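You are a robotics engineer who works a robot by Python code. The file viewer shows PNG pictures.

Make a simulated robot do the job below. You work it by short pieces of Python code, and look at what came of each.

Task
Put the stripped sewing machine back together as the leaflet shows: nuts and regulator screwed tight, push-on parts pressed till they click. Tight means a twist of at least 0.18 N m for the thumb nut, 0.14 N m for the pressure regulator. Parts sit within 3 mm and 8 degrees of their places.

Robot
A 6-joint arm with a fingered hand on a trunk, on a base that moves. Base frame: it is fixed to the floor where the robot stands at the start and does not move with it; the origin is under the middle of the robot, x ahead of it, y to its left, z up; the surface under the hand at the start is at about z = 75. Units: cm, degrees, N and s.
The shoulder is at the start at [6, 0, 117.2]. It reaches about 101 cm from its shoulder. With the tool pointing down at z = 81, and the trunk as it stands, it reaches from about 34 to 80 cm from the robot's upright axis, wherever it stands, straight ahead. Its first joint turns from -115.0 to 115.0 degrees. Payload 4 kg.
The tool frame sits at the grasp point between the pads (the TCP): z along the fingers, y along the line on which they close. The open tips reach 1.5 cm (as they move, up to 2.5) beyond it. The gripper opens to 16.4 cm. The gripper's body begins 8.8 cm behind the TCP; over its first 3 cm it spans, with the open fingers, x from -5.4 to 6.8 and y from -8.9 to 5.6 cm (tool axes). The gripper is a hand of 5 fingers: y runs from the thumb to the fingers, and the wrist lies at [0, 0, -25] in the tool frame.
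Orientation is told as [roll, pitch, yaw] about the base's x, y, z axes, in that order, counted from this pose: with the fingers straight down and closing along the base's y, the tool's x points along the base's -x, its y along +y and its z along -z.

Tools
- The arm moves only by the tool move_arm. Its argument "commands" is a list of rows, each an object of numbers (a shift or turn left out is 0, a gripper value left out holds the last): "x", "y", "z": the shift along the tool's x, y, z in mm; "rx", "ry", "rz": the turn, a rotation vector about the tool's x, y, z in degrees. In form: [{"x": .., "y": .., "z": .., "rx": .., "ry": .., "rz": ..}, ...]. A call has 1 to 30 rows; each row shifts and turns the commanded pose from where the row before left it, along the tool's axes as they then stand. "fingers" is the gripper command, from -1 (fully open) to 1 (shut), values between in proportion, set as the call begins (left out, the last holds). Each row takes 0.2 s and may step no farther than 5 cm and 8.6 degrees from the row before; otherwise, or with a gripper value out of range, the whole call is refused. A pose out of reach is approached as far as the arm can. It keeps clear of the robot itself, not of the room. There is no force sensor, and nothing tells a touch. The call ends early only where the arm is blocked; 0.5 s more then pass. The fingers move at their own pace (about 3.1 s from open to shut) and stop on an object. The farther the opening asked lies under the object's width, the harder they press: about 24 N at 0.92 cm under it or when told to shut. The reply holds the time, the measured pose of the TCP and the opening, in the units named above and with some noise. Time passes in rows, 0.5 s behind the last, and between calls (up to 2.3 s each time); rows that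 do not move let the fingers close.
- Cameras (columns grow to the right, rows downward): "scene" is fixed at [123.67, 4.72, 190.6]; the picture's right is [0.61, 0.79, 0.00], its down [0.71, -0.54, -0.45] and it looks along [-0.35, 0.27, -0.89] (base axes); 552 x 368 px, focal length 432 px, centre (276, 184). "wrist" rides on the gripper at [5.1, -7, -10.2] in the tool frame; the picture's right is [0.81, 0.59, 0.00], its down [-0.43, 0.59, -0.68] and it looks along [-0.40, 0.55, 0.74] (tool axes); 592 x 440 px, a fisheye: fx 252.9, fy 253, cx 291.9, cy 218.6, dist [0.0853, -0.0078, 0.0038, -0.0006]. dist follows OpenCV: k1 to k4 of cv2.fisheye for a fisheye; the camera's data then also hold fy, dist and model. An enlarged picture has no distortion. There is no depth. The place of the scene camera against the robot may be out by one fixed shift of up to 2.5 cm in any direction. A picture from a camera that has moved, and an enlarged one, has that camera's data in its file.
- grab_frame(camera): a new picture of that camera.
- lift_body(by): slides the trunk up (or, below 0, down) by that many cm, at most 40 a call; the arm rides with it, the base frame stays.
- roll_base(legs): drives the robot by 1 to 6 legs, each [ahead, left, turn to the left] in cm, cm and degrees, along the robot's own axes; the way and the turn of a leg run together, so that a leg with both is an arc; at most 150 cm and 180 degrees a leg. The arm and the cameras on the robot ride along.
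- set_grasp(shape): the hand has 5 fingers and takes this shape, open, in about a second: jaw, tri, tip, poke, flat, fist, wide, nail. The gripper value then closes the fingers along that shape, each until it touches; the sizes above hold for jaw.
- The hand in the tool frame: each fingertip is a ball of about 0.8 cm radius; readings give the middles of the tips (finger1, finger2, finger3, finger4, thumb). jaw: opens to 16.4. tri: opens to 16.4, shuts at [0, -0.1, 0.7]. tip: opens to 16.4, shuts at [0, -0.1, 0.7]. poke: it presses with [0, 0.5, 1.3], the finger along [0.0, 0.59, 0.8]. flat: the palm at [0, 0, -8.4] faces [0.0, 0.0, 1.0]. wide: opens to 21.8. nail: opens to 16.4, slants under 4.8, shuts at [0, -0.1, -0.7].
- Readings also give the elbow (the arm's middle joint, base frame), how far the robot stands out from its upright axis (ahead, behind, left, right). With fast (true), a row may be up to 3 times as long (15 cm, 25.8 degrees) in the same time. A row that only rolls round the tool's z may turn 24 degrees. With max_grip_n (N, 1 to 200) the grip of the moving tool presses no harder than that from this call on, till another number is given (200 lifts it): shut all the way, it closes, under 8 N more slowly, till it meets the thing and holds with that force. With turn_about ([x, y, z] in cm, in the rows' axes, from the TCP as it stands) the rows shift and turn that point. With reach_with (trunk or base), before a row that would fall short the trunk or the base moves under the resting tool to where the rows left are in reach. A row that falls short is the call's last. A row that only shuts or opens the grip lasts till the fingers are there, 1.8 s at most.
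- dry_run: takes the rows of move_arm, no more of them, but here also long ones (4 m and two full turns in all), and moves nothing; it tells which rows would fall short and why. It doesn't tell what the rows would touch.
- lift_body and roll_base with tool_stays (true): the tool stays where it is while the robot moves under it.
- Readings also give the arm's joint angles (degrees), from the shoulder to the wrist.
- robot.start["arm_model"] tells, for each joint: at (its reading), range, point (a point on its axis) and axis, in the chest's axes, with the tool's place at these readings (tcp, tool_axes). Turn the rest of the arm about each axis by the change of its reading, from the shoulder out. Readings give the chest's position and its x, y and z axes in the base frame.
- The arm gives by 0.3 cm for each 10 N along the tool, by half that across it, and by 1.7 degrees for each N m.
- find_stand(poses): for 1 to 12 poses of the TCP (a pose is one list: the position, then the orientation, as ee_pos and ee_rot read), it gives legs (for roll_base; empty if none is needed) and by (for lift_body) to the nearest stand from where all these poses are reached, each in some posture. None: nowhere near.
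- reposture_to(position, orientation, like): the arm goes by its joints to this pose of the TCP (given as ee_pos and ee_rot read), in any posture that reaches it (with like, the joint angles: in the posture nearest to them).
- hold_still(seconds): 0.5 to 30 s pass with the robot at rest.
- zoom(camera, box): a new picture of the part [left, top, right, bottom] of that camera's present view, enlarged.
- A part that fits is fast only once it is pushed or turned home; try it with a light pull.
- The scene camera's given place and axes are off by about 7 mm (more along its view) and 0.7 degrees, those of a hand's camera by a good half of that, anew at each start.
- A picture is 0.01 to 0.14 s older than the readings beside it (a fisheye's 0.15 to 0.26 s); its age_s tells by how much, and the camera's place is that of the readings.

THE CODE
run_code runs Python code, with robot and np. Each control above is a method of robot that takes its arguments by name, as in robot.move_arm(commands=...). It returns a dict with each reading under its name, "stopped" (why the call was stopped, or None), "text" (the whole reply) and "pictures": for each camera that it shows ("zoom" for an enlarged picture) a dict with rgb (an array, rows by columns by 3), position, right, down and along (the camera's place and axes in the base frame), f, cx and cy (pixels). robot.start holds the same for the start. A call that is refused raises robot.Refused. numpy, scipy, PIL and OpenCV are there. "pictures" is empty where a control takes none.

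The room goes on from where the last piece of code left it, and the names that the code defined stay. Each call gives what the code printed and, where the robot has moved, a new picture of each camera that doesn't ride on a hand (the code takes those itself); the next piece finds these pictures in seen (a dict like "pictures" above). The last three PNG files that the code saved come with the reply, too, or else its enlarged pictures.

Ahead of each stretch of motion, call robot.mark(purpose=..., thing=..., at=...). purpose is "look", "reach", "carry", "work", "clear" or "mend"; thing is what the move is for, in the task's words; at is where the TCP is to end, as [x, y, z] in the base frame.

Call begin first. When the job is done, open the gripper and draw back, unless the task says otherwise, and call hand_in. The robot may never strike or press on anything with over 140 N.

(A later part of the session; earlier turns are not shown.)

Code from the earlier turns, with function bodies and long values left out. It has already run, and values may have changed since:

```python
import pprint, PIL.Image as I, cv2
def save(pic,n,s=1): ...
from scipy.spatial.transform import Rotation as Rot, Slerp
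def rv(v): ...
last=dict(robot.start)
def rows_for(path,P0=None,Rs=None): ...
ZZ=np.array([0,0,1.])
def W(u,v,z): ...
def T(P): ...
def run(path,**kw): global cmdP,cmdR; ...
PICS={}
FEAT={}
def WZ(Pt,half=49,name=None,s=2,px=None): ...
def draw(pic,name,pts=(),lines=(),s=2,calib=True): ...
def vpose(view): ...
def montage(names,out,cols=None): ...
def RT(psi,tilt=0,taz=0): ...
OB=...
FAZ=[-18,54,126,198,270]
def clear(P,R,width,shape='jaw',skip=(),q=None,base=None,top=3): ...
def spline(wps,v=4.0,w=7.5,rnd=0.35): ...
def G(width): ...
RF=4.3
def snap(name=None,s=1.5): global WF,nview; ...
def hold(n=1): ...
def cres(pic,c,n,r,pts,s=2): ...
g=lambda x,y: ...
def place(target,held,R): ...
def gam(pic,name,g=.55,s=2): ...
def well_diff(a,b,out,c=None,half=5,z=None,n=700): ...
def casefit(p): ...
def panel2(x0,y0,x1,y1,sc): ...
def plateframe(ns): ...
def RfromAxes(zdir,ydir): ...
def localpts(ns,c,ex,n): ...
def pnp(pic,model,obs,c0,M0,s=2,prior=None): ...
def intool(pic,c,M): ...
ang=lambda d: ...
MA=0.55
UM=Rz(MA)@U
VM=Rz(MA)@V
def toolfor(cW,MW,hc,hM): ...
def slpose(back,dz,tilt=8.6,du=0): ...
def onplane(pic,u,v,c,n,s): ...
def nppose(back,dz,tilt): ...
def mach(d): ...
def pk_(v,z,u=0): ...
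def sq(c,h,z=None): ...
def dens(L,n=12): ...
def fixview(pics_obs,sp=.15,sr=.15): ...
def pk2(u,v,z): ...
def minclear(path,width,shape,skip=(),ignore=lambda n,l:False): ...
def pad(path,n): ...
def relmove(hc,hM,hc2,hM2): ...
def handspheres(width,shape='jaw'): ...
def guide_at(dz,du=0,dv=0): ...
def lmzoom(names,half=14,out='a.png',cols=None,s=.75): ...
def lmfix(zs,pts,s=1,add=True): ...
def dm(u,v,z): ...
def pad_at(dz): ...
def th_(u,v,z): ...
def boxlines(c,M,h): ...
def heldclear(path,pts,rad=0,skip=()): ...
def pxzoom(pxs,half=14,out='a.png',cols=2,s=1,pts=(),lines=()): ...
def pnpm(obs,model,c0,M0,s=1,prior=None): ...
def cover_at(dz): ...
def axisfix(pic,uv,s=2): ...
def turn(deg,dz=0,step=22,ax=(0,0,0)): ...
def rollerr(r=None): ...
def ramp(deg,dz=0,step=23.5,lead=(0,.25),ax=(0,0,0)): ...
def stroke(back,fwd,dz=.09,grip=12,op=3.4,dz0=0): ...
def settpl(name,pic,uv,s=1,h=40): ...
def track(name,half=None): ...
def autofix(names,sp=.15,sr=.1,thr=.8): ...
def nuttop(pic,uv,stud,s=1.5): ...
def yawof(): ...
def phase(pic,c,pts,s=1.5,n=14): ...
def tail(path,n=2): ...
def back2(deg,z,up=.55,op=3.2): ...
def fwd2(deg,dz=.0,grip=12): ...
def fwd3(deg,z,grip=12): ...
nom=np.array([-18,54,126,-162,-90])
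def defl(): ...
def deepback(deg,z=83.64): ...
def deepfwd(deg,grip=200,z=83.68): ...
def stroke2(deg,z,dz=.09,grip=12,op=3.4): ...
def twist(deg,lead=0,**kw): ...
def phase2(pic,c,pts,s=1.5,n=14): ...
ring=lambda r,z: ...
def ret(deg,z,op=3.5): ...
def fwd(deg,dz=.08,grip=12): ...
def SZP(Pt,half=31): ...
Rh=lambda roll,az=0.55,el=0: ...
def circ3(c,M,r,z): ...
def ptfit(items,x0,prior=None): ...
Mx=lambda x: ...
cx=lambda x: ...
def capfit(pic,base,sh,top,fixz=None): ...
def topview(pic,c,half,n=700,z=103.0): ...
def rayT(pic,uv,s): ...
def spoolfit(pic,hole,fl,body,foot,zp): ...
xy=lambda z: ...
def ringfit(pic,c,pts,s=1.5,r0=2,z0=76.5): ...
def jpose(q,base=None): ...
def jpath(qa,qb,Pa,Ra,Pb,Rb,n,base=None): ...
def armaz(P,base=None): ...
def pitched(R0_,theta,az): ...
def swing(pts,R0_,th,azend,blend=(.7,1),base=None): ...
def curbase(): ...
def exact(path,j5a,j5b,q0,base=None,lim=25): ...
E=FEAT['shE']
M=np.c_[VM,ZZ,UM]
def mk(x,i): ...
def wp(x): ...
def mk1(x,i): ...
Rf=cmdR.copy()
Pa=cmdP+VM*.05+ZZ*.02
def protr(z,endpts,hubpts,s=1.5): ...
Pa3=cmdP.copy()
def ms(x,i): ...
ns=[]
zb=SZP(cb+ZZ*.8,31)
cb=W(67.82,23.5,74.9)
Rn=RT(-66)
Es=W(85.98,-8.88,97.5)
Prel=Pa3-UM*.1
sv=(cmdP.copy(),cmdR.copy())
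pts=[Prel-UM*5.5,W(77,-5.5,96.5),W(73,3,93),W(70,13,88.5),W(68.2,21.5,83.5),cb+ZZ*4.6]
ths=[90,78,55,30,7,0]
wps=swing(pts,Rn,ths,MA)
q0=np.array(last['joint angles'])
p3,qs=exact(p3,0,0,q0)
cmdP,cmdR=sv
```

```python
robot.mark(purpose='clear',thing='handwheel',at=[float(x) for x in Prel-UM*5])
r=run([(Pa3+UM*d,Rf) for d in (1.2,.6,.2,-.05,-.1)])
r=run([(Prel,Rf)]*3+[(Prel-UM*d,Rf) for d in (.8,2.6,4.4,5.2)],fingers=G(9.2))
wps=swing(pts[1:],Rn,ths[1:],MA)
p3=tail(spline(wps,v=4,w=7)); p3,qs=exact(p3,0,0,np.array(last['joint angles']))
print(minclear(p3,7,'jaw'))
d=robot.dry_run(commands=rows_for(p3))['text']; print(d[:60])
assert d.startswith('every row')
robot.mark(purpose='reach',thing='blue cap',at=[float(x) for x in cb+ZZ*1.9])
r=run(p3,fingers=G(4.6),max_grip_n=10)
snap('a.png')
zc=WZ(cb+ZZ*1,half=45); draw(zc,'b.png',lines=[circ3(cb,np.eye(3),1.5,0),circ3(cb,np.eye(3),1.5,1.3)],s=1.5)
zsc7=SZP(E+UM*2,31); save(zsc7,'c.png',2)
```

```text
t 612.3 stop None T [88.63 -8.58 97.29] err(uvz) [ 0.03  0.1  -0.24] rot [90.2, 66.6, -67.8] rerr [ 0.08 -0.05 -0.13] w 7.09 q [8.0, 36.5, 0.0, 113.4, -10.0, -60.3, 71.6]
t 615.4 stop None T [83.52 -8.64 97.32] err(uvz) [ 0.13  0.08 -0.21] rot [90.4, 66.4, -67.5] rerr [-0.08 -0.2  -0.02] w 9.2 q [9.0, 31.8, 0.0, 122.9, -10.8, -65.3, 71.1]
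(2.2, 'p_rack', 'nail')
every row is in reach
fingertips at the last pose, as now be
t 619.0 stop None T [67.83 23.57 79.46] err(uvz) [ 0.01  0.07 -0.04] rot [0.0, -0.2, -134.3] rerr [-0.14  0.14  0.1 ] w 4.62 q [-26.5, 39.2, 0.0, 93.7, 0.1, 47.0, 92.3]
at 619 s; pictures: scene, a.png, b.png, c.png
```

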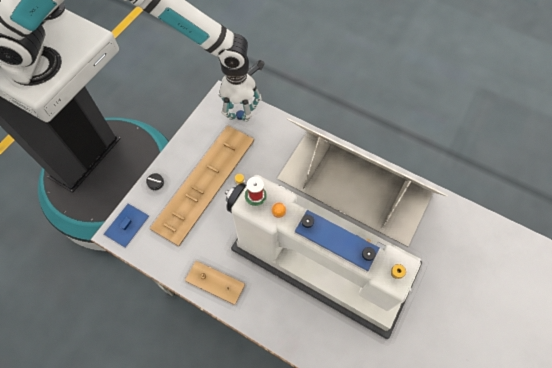

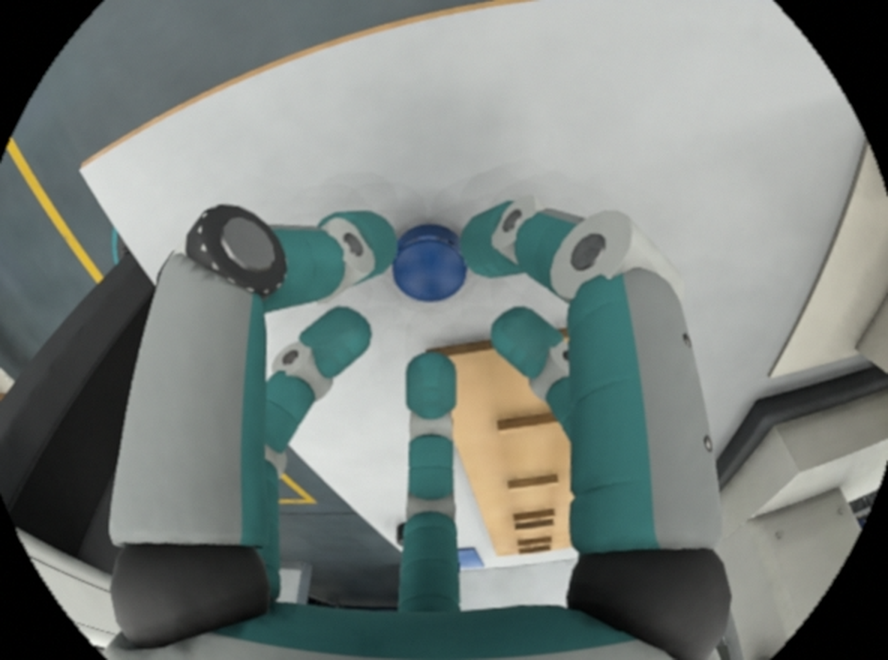

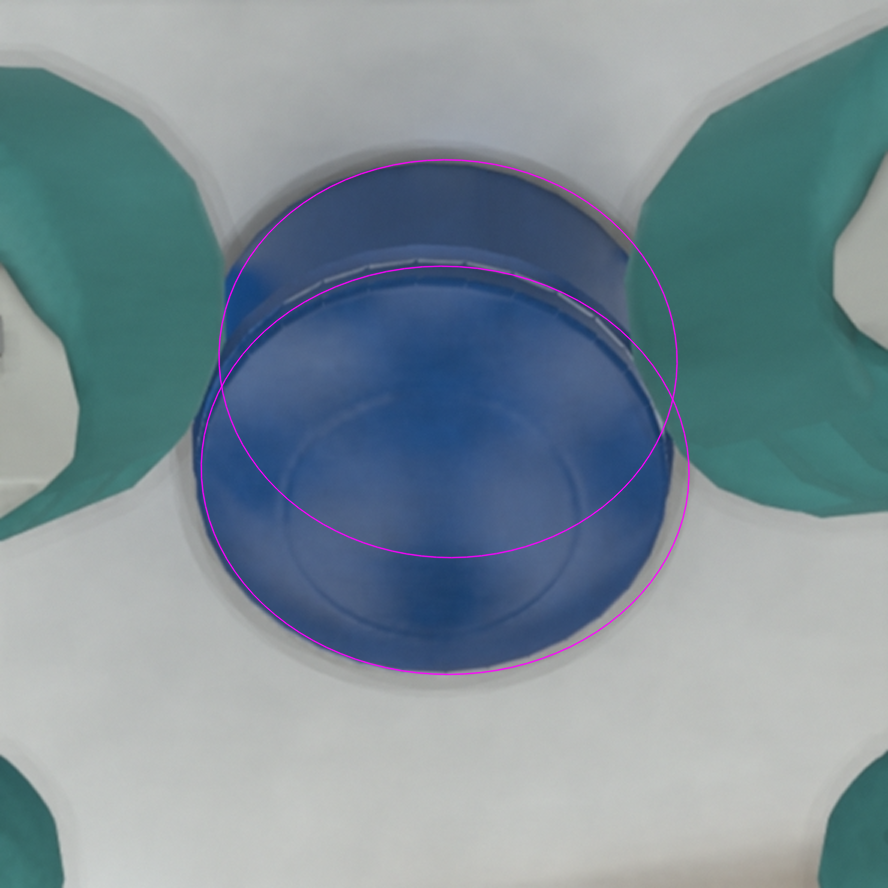

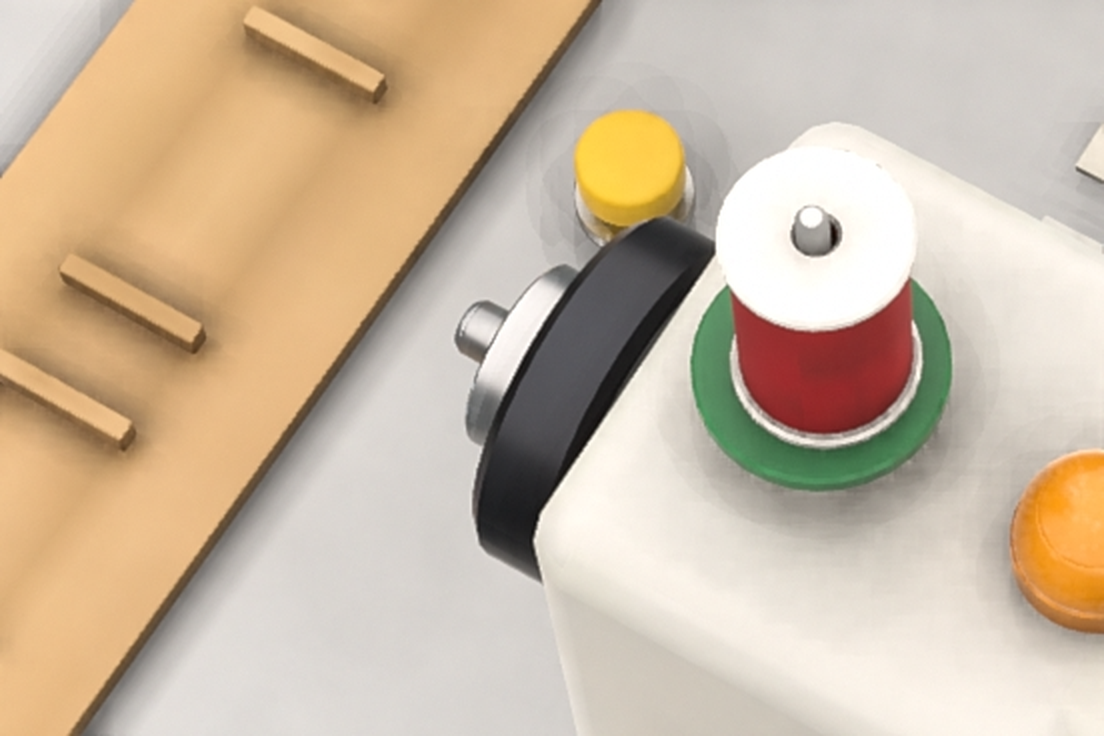

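```python
Pt,Rt=vpose(WF['view'])
xc=ptfit([(zc,1.5,[(230,262),(300,197),(435,162),(560,195),(625,250)],lambda x:circ3(np.array([x[0],x[1],74.9]),np.eye(3),x[2],0)),(zc,1.5,[(194,440),(215,555),(300,640),(435,671),(560,640),(645,555),(672,450)],lambda x:circ3(np.array([x[0],x[1],74.9]),np.eye(3),x[2],x[3]))],[cb[0],cb[1],1.5,1.3])
cbm=np.array([xc[0],xc[1],74.9]); print(T(cbm),xc[2:],T(Pt))
Pg=cmdP+(cbm-Pt)*np.array([1,1,0]); Pg[2]=76.8; print(T(Pg))
r=run(tail(spline([(Pg,Rn)],v=1.2),1))
r=run(hold(1),fingers=1,max_grip_n=14); defl()
snap()
zc0=WZ(cmdP+np.array([0,0,-.8]),half=60); save(zc0,'b.png',1.5)
```

```text
rms px 2.25 sd [0.   0.01 0.   0.02]
[67.73 23.54 74.9 ] [1.48 1.31] [67.83 23.55 79.34]
[67.73 23.49 76.8 ]
t 620.2 stop None T [67.68 23.54 76.69] err(uvz) [-0.05  0.05 -0.11] rot [0.0, -0.1, -134.3] rerr [-0.07  0.07  0.1 ] w 4.62 q [-26.6, 41.8, 0.0, 93.9, 0.1, 44.2, 92.4]
t 621.9 stop None T [67.67 23.53 76.7 ] err(uvz) [-0.05  0.04 -0.1 ] rot [0.0, -0.1, -134.3] rerr [-0.07  0.07  0.1 ] w 2.61 q [-26.6, 41.8, 0.0, 93.9, 0.1, 44.1, 92.4]
defl [0.6 0.9 3.2 2.8 0.6] r [1.91 1.89 1.98 2.09 2.04] z [0.69 0.62 0.67 0.63 0.6 ] roll -0.1
at 622 s; pictures: scene, b.png
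```

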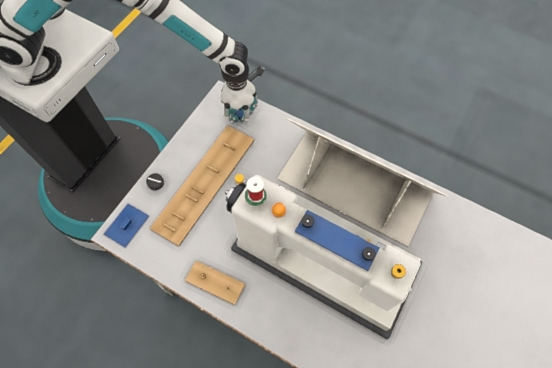

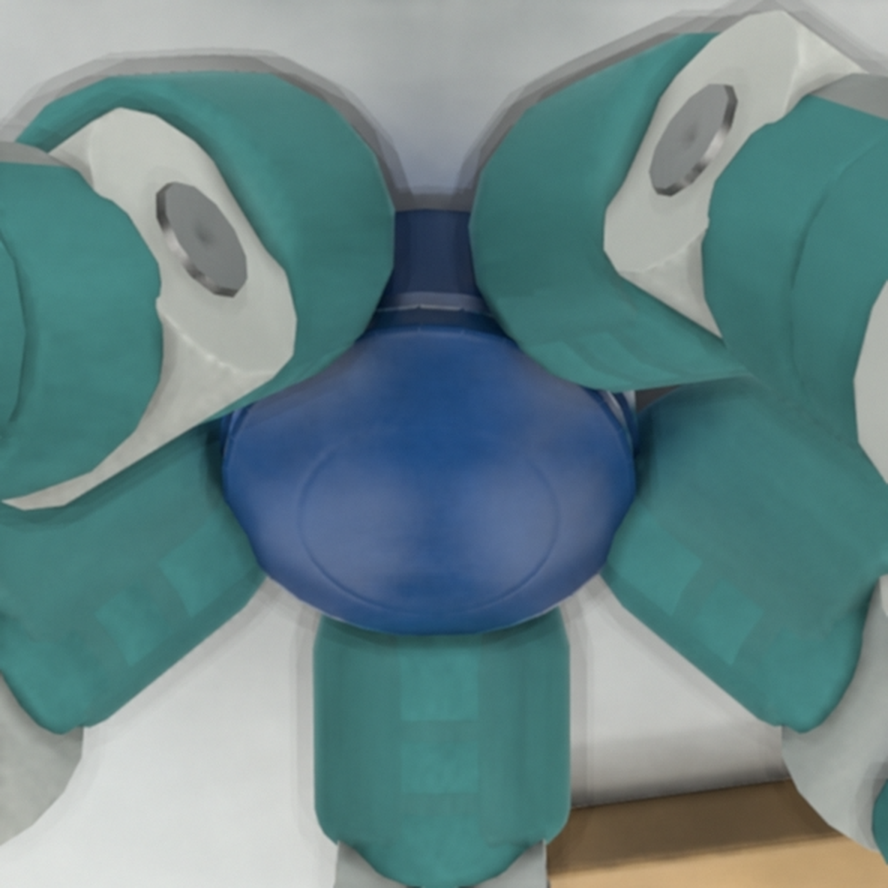

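```python
Pt0,Rt0=vpose(WF['view'])
topc=[(300,515),(320,455),(555,520),(540,465),(430,612),(345,588),(515,585)]
rimc=[(222,465),(245,545),(320,610),(430,634),(540,612),(612,550),(636,470)]
xc0=ptfit([(zc0,1.5,rimc,lambda x:circ3(np.array([x[0],x[1],74.9]),np.eye(3),1.48,x[2])),(zc0,1.5,topc,lambda x:circ3(np.array([x[0],x[1],74.9]),np.eye(3),x[3],x[4])),(zc0,1.5,[(400,211),(435,209),(465,211)],lambda x:circ3(np.array([x[0],x[1],74.9]),np.eye(3),1.48,0))],[cbm[0],cbm[1],1.31,.9,1.7])
hc=Rt0.T@(np.array([xc0[0],xc0[1],74.9])-Pt0); print('cap base in tool',hc,xc0[2:])
# line on which the wheel's bore (tool 0.03,0.16) met the shaft
Pline=Pa+Rf@np.array([.03,.16,0]); 
Pb2=Pline-Rf@np.array([hc[0],hc[1],0]); Pb2=Pb2+UM*(79.7-T(Pb2)[0]); print(T(Pb2))
pts=[cmdP+ZZ*4,W(69,18,86),W(71,9,92),W(74,-1,96),Pb2-UM*2.5,Pb2]
ths=[0,20,45,72,90,90]
p4=tail(spline(swing(pts,Rn,ths,MA),v=4,w=7)); p4,qs=exact(p4,0,0,np.array(last['joint angles']))
print(len(p4),minclear(p4[2:],2.7,'jaw',skip=('p_cap',)), np.degrees(Rot.from_matrix(p4[-1][1].T@Rf).magnitude()))
d=robot.dry_run(commands=rows_for(p4))['text']; print(d[:60])
assert d.startswith('every row')
robot.mark(purpose='carry',thing='blue cap',at=[float(x) for x in Pb2+UM*5.6])
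r=run(p4); defl()
snap('a.png')
zc1=WZ(cmdP+UM*2,half=60); save(zc1,'b.png',1.5)
zsc8=SZP(E-UM*2,31); im=I.fromarray(zsc8['rgb'].astype(np.uint8)).resize((552*4,368*4),I.BICUBIC); im.crop((500,300,1700,1200)).save('c.png')
```

```text
rms px 1.57 sd [0.   0.   0.01 0.   0.01]
cap base in tool [-0.2   0.07  1.74] [1.34 0.91 1.64]
[79.7  -8.75 97.78]
18 (4.7, 'shaft', 'nail') 2.39890221730119e-15
every row is in reach
fingertips at the last pose, as now be
t 626.0 stop None T [79.64 -8.8  97.7 ] err(uvz) [-0.06 -0.05 -0.08] rot [89.0, 66.7, -68.5] rerr [-0.01  0.42  0.27] w 2.61 q [9.9, 27.9, 0.0, 129.5, -11.6, -67.6, 71.1]
defl [ 0.6  1.4 -1.  -1.9  0.6] r [1.91 1.85 2.04 2.05 2.04] z [0.69 0.68 0.72 0.71 0.6 ] roll 0.15
at 626 s; pictures: scene, a.png, b.png, c.png
```

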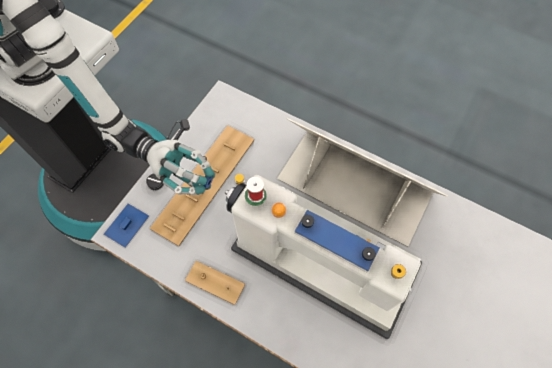

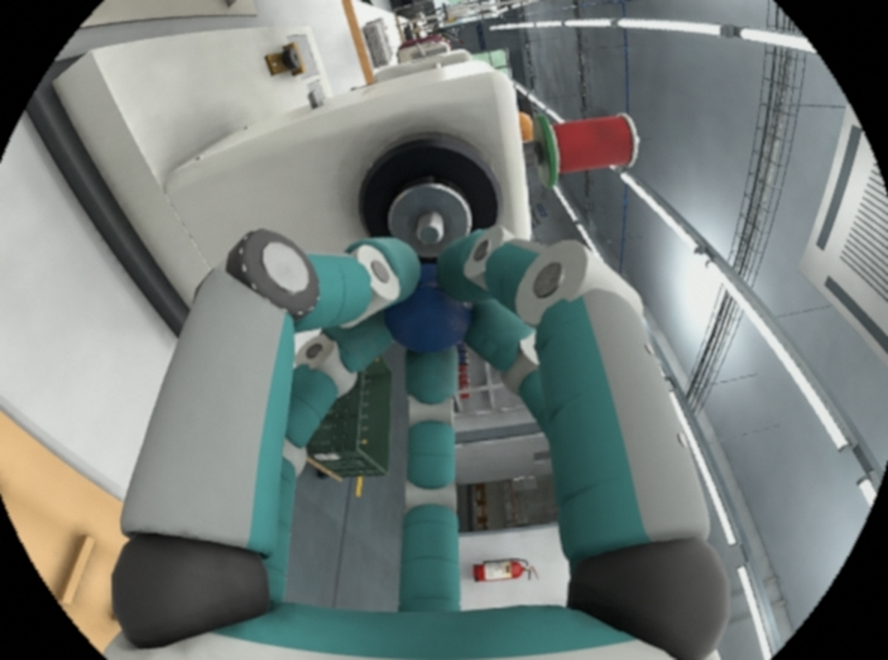

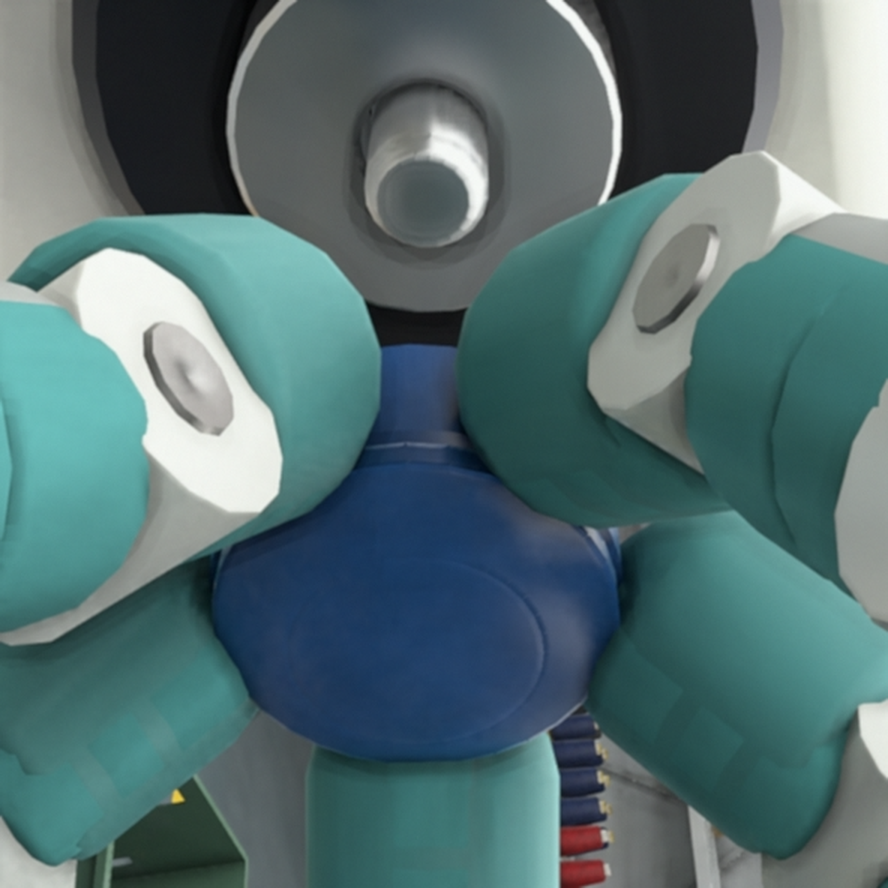

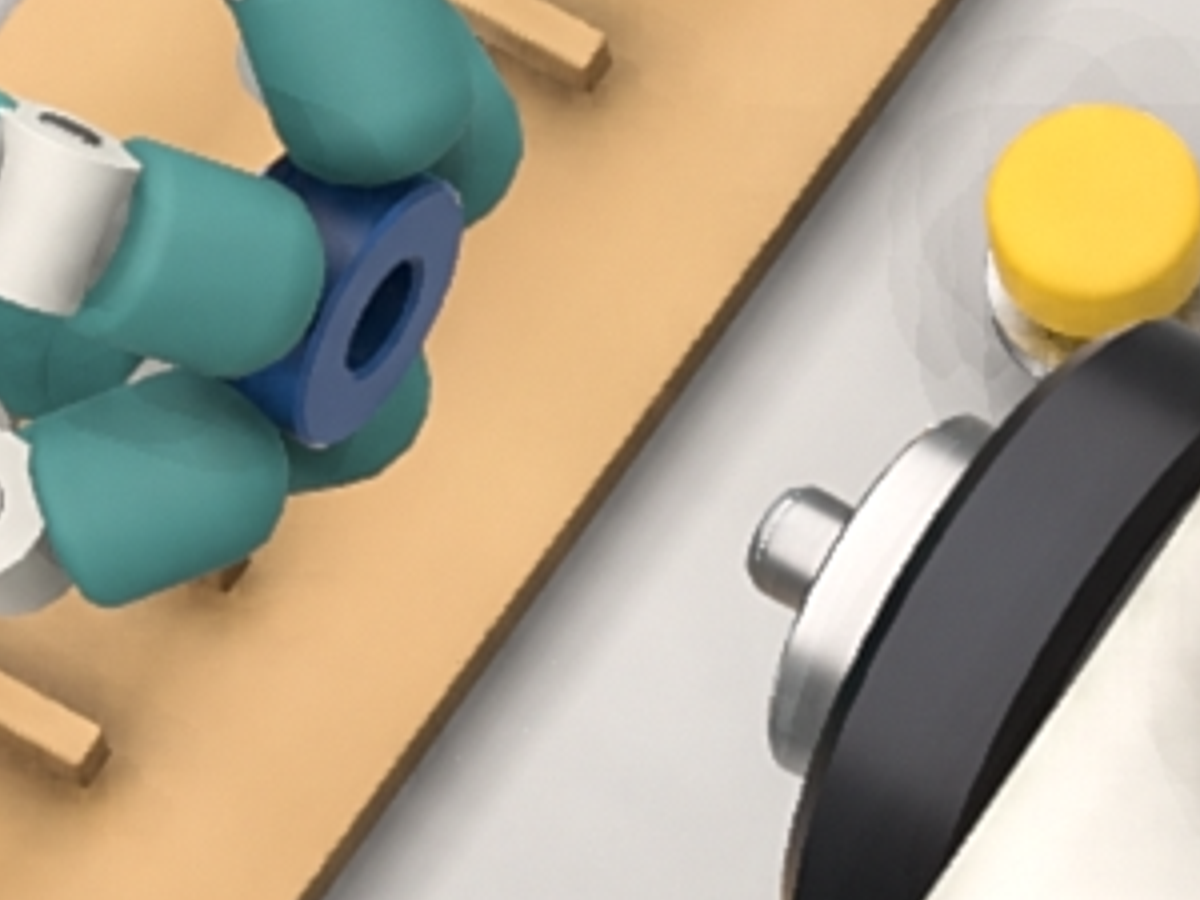

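```python
Pt,Rt=vpose(WF['view'])
def capm(x,i):
    R=Rt@rv(np.array([x[3],x[4],0])); c=Pt+Rt@x[:3]; return circ3(c,R,*[(1.48,-1.34),(.91,-1.64),(1.48,0)][i])
xk=ptfit([(zc1,1.5,[(214,600),(238,678),(312,740),(420,761),(530,740),(598,675),(620,600)],lambda x:capm(x,0)),(zc1,1.5,[(545,650),(528,595),(480,568),(510,712)],lambda x:capm(x,1)),(zc1,1.5,[(385,347),(420,345),(455,347)],lambda x:capm(x,2))],[-.2,.07,1.74,0,0],prior=lambda x:[x[3]/1.5,x[4]/1.5]); print(xk)
ck=Pt+Rt@xk[:3]; print('cap bore',T(ck))
def ms(x,i):
    c=Es+M@x[:3]; return circ3(c,M,*[(.44,0),(1.94,1.19)][i])
xs=ptfit([(zc1,1.5,[(377,203),(390,173),(423,160),(456,173),(468,203),(455,233),(423,245),(390,232)],lambda x:ms(x,0)),(zc1,1.5,[(235,125),(243,70),(285,8),(560,15),(600,65),(613,125),(604,190),(252,205),(420,311)],lambda x:ms(x,1))],[0,0,0]); Em=Es+M@xs; print('shaft end',T(Em))
print('offset v,z,u',M.T@(Em-ck))
b=onplane(zsc8,500+385,300+318,ck,ZZ,4); s1=onplane(zsc8,500+812,300+487,Em,ZZ,4); s2=onplane(zsc8,500+758,300+588,Em,ZZ,4)
print(T(b),T((s1+s2)/2),M.T@((s1+s2)/2-b))
```

```text
rms px 1.87 sd [0.01 0.01 0.02 0.4  0.27]
[-0.21  0.12  1.8   1.07 -0.04]
cap bore [81.48 -9.   97.52]
rms px 1.47 sd [0.01 0.01 0.03]
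shaft end [86.18 -8.88 97.44]
offset v,z,u [ 0.08 -0.08  4.69]
[81.33 -8.82 97.52] [86.1  -8.77 97.44] [ 0.   -0.08  4.77]
at 626 s; pictures: none, as the robot has not moved
```

```python
Pc0=cmdP+VM*.05-ZZ*.06
r=run([(Pc0+UM*d,Rf) for d in (.8,2.2,3.4,4.1,4.45,4.7,4.95,5.2,5.35)]); defl()
print(M.T@(np.array(last['ee_pos'])-cmdP))
snap()
zc2=WZ(cmdP+UM*1,half=60); save(zc2,'b.png',1.5)
def sczoom(Pq,name='c.png',box=(500,300,1700,1200)):
    z=SZP(Pq,31); im=I.fromarray(z['rgb'].astype(np.uint8)).resize((552*4,368*4),I.BICUBIC); im.crop(box).save(name); return z
zsc9=sczoom(E-UM*2)
```

```text
t 628.2 stop None T [85.06 -8.73 97.58] err(uvz) [ 0.01 -0.08 -0.14] rot [89.0, 66.7, -68.6] rerr [-0.01  0.42  0.17] w 2.58 q [8.7, 32.7, 0.0, 120.1, -10.6, -62.9, 71.5]
defl [ 0.6  2.1  1.4 -1.9  1.1] r [1.91 1.94 2.13 2.05 2.01] z [0.69 0.63 0.63 0.71 0.53] roll 0.15
[-0.08 -0.14  0.01]
at 628 s; pictures: scene, b.png, c.png
```

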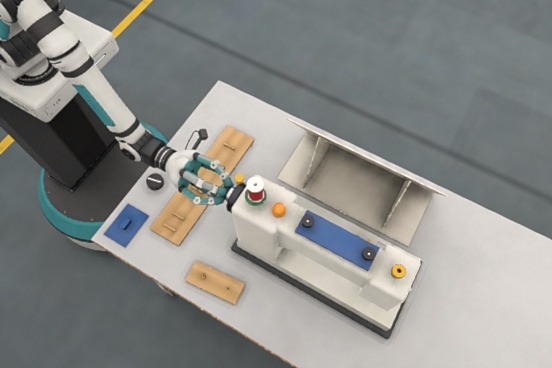

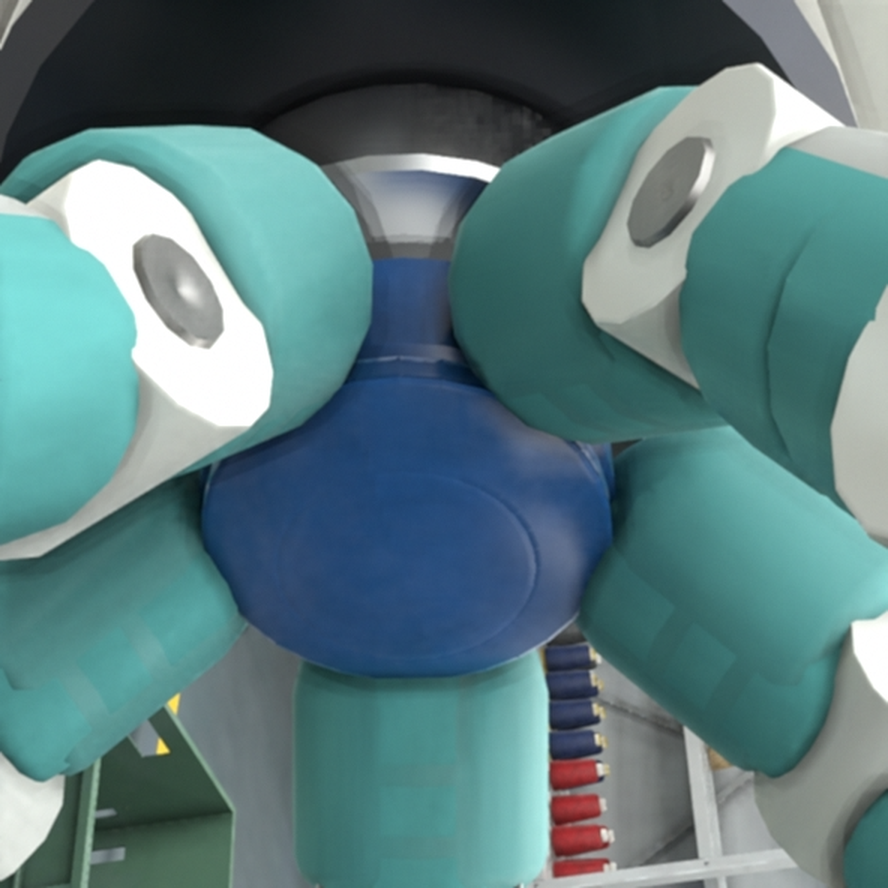

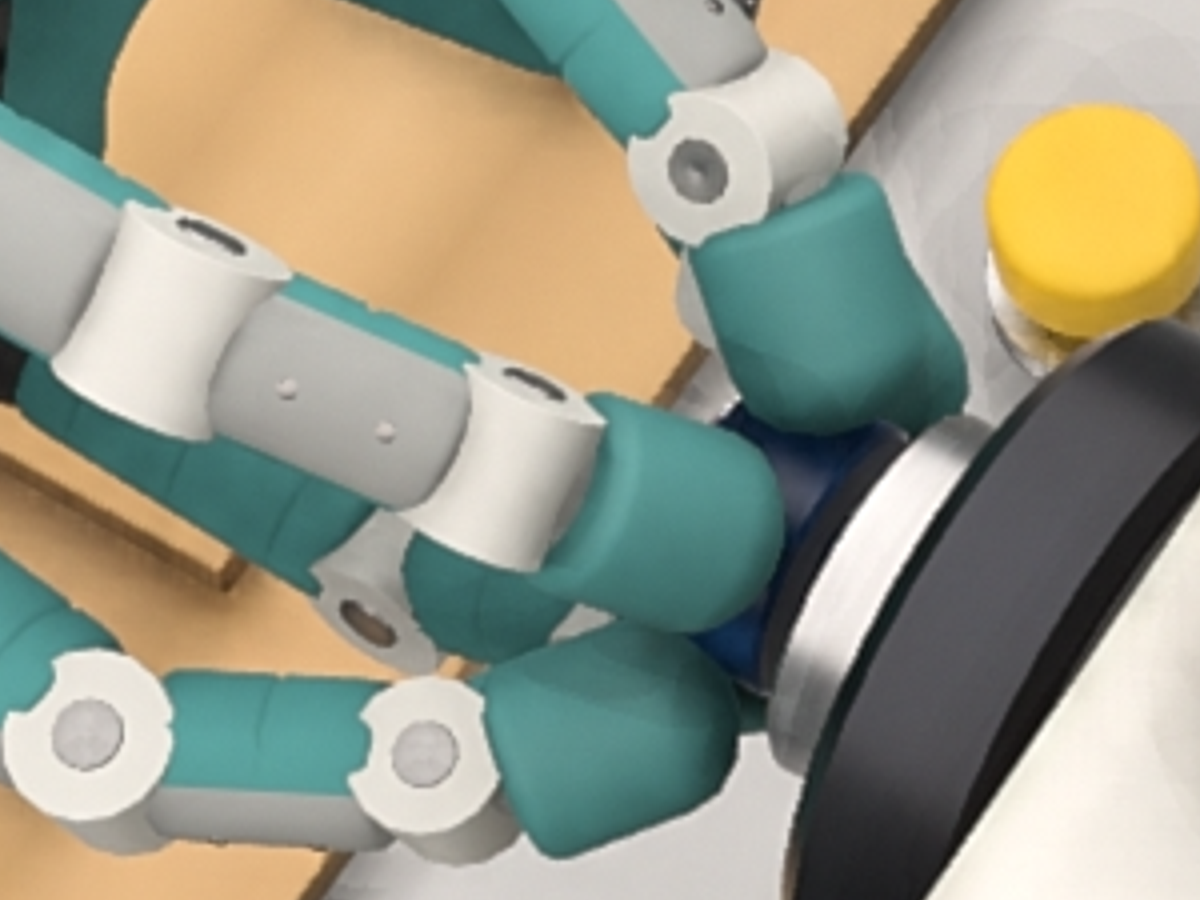

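```python
Pc1=cmdP.copy()
robot.mark(purpose='work',thing='blue cap',at=[float(x) for x in Pc1+UM*.5])
r=run([(Pc1+UM*d,Rf) for d in (.2,.4,.55)],fingers=1,max_grip_n=22); defl()
print(M.T@(np.array(last['ee_pos'])-cmdP))
snap(); zc3=WZ(np.array(last['ee_pos'])+UM*1,half=60); save(zc3,'t0.png',1.2); z_=sczoom(E-UM*2,'t1.png',(1000,600,1700,1200))
r=run([(Pc1+UM*d,Rf) for d in (.8,1.05,1.3,1.5,1.65)]); defl()
print(M.T@(np.array(last['ee_pos'])-cmdP))
snap(); zc4=WZ(np.array(last['ee_pos'])+UM*1,half=60); save(zc4,'t2.png',1.2); z_=sczoom(E-UM*2,'t3.png',(1000,600,1700,1200))
montage(['t0.png','t1.png','t2.png','t3.png'],'a.png',2)
```

```text
t 628.9 stop None T [85.45 -8.71 97.55] err(uvz) [-0.14 -0.07 -0.17] rot [89.0, 66.7, -68.6] rerr [-0.01  0.42  0.17] w 2.63 q [8.5, 33.1, 0.0, 119.4, -10.4, -62.5, 71.5]
defl [ 1.5  0.8 -0.9 -1.9 -1.2] r [1.79 1.99 2.1  1.99 1.92] z [0.63 0.63 0.71 0.62 0.48] roll 0.15
[-0.07 -0.17 -0.15]
t 630.0 stop None T [85.67 -8.81 97.6 ] err(uvz) [-1.03 -0.18 -0.12] rot [89.1, 66.7, -68.9] rerr [ 0.01  0.39 -0.22] w 2.71 q [8.4, 33.6, 0.0, 118.5, -10.2, -62.0, 71.5]
defl [-1.9  1.2  1.4  2.9 -1.2] r [1.82 1.93 2.14 2.02 1.92] z [0.51 0.59 0.58 0.62 0.48] roll 0.15
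[-0.17 -0.12 -1.03]
at 630 s; pictures: scene, a.png
```

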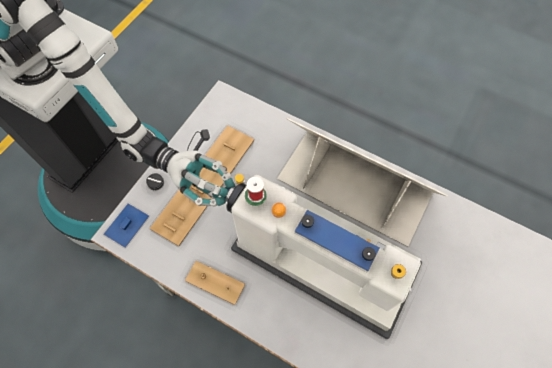

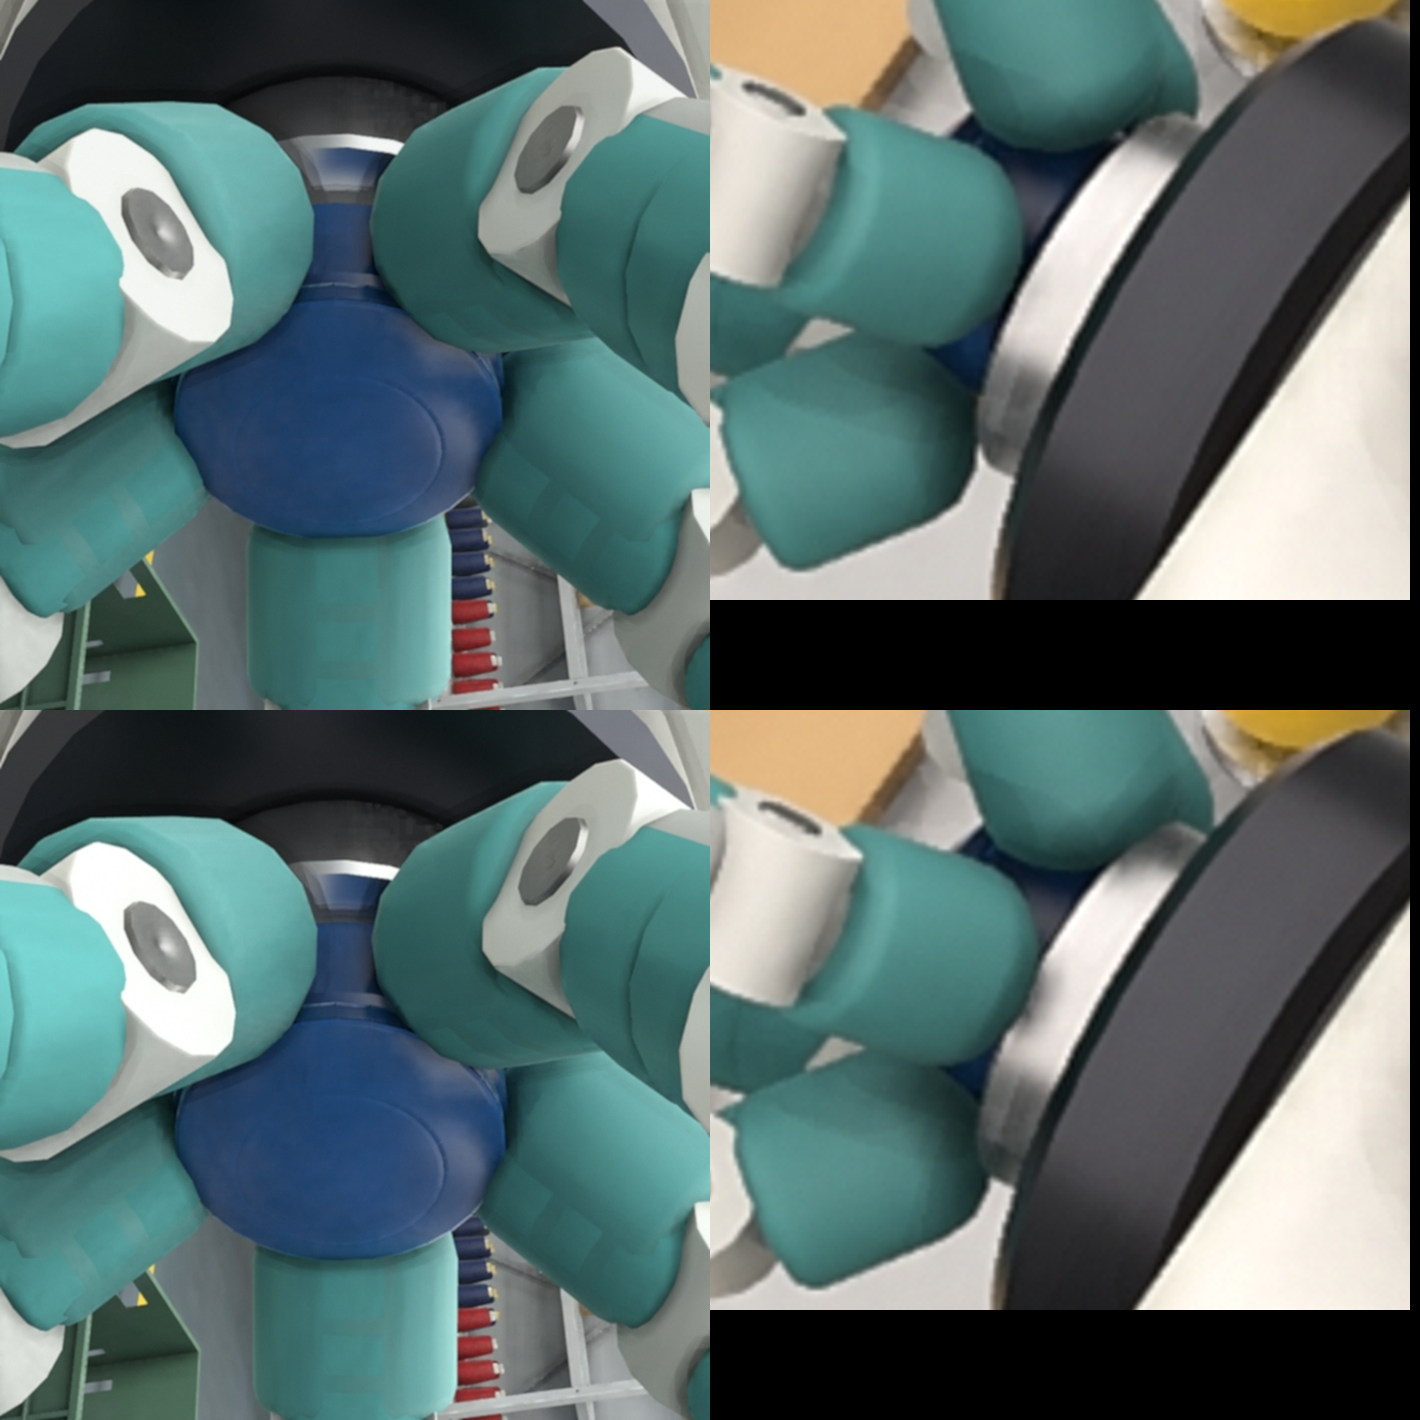

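```python
r=run([(Pc1+UM*d,Rf) for d in (1.2,.85,.65,.58)])
r=run([(Pc1+UM*d,Rf) for d in (.55,.55,.55,.4,.2,0,-.2)],fingers=G(2.5),max_grip_n=1); defl()
print(M.T@(np.array(last['ee_pos'])-cmdP))
snap(); zc5=WZ(np.array(last['ee_pos'])+UM*1.5,half=60); save(zc5,'t2.png',1.2); z_=sczoom(E-UM*2,'t3.png',(1000,600,1700,1200))
montage(['t2.png','t3.png'],'a.png',2)
```

```text
t 631.0 stop None T [85.43 -8.67 97.67] err(uvz) [-0.2  -0.03 -0.05] rot [89.2, 66.7, -68.6] rerr [ 0.02  0.35 -0.02] w 2.71 q [8.5, 33.1, 0.0, 119.2, -10.3, -62.4, 71.5]
t 632.9 stop None T [84.97 -8.61 97.61] err(uvz) [ 0.12  0.03 -0.11] rot [89.2, 66.7, -68.5] rerr [0.02 0.35 0.08] w 2.57 q [8.7, 32.5, 0.0, 120.3, -10.6, -63.0, 71.5]
defl [0.3 3.1 0.4 0.7 0.5] r [2.04 2.13 2.22 2.25 2.14] z [0.66 0.65 0.76 0.66 0.61] roll 0.15
[ 0.03 -0.11  0.12]
at 633 s; pictures: scene, a.png
```

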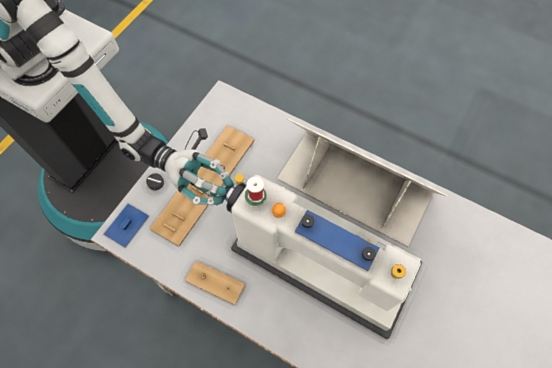

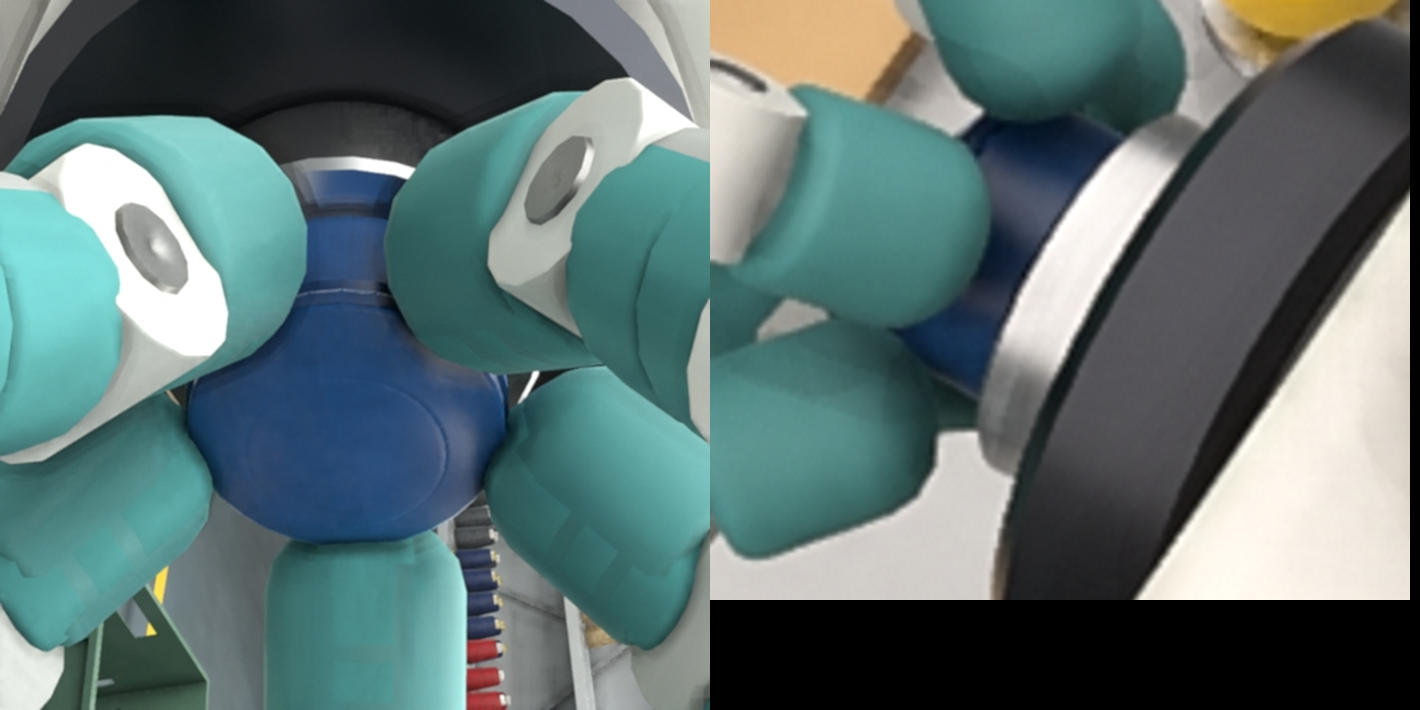

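```python
for k in ['leaf','gusA0','gusA1','gusA2','gusA3','gusA4','pillar','arm','head','dshaft','tstud','p_dial','p_ten','p_face','table','bed','plate']:
    o=OB[k]; print(k,o[0],T(o[1]),np.round([T(o[2][:,i]) for i in range(3)],2).tolist(),o[3],o[4])
print({k:T(v) for k,v in FEAT.items() if k.startswith(('l','L','ds','dl','ts','fp','pb','pt','e'))})
print(RF,FAZ,nom)
ns=[]
for i,k in enumerate(['ten_a','ten_b','ten_c','ten_d','dial_a','dsh_a','dsh_b','dsh_c','tstud_a']):
    p=PICS[k]; print(k,T(p['position'])); save(p,'t%d.png'%i,.8); ns.append('t%d.png'%i)
montage(ns,'a.png',3)
```

```text
leaf box [110.13  21.8   87.94] [[1.0, 0.01, 0.0], [0.01, -0.51, 0.86], [0.01, -0.86, -0.51]] [20.95 15.14  0.3 ] 0
gusA0 box [97.53 18.48 76.54] [[1.0, 0.01, 0.0], [-0.01, 1.0, 0.0], [0.0, 0.0, 1.0]] [0.2  7.5  1.95] 0
gusA1 box [97.53 18.03 78.49] [[1.0, 0.01, 0.0], [-0.01, 1.0, 0.0], [0.0, 0.0, 1.0]] [0.2  5.75 3.9 ] 0
gusA2 box [97.53 17.58 80.44] [[1.0, 0.01, 0.0], [-0.01, 1.0, 0.0], [0.0, 0.0, 1.0]] [0.2  4.   5.85] 0
gusA3 box [97.53 17.13 82.39] [[1.0, 0.01, 0.0], [-0.01, 1.0, 0.0], [0.0, 0.0, 1.0]] [0.2  2.25 7.8 ] 0
gusA4 box [97.53 16.68 84.34] [[1.0, 0.01, 0.0], [-0.01, 1.0, 0.0], [0.0, 0.0, 1.0]] [0.2  0.5  9.75] 0
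pillar box [96.58 -8.58 90.09] [[1.0, 0.01, 0.0], [-0.01, 1.0, 0.0], [0.0, 0.0, 1.0]] [ 4.75  4.55 11.7 ] 1
arm box [112.13  -8.73  98.49] [[1.0, 0.01, 0.0], [-0.01, 1.0, 0.0], [0.0, 0.0, 1.0]] [11.3  3.   3.6] 0.7
head box [127.42  -8.12  96.56] [[1.0, 0.01, 0.0], [-0.01, 1.0, 0.0], [0.0, 0.0, 1.0]] [3.45 4.38 5.7 ] 0.8
dshaft box [96.53 -2.88 90.84] [[1.0, 0.01, 0.0], [-0.01, 1.0, 0.0], [0.0, 0.0, 1.0]] [0.5  0.95 0.45] 0
tstud box [120.28  -4.82  97.99] [[1.0, 0.01, 0.0], [-0.01, 1.0, 0.0], [0.0, 0.0, 1.0]] [0.45 0.7  0.5 ] 0
p_dial cyl [59.08 -9.35 75.95] [[0.93, -0.37, 0.0], [0.37, 0.93, 0.0], [0.0, 0.0, 1.0]] 1.0499999999999972 2.4
p_ten cyl [80.38  3.35 76.75] [[0.93, -0.37, 0.0], [0.37, 0.93, 0.0], [0.0, 0.0, 1.0]] 1.8500000000000014 1.5
p_face box [ 60.08 -23.95  75.9 ] [[1.0, -0.0, 0.0], [0.0, 1.0, 0.0], [0.0, 0.0, 1.0]] [3.9 5.4 1. ] 0
table box [122.93   0.75  73.3 ] [[1.0, 0.01, 0.0], [-0.01, 1.0, 0.0], [0.0, 0.0, 1.0]] [69.05 32.15  1.6 ] 0
bed box [112.53  -3.92  78.27] [[1.0, 0.01, 0.0], [-0.01, 1.0, 0.0], [0.0, 0.0, 1.0]] [22.1   9.8   2.88] 0
plate box [112.53  -3.82  75.44] [[1.0, 0.01, 0.0], [-0.01, 1.0, 0.0], [0.0, 0.0, 1.0]] [23.4  11.2   0.85] 0
{'dl1': array([57.06, -9.92, 76.98]), 'dl2': array([60.99, -8.98, 77.04]), 'fp1': array([ 56.18, -18.84,  75.24]), 'fp3': array([ 63.98, -29.57,  75.32]), 'fp4': array([ 56.25, -29.68,  75.27]), 'fp2': array([ 63.81, -18.77,  75.24]), 'tstud': array([120.01,  -3.6 ,  98.1 ]), 'dsT1': array([96.03, -1.87, 91.17]), 'dsT2': array([96.98, -1.85, 91.21])}
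4.3 [-18, 54, 126, 198, 270] [ -18   54  126 -162  -90]
ten_a [53.25 12.27 93.23]
ten_b [60.1  27.99 91.02]
ten_c [52.84 30.99 93.7 ]
ten_d [81.42 31.77 92.49]
dial_a [63.29 -3.7  91.17]
dsh_a [102.95  -0.51 117.3 ]
dsh_b [ 87.56  -3.55 117.85]
dsh_c [ 87.49  -3.76 115.54]
tstud_a [116.84  -0.94 117.22]
at 633 s; pictures: a.png
```

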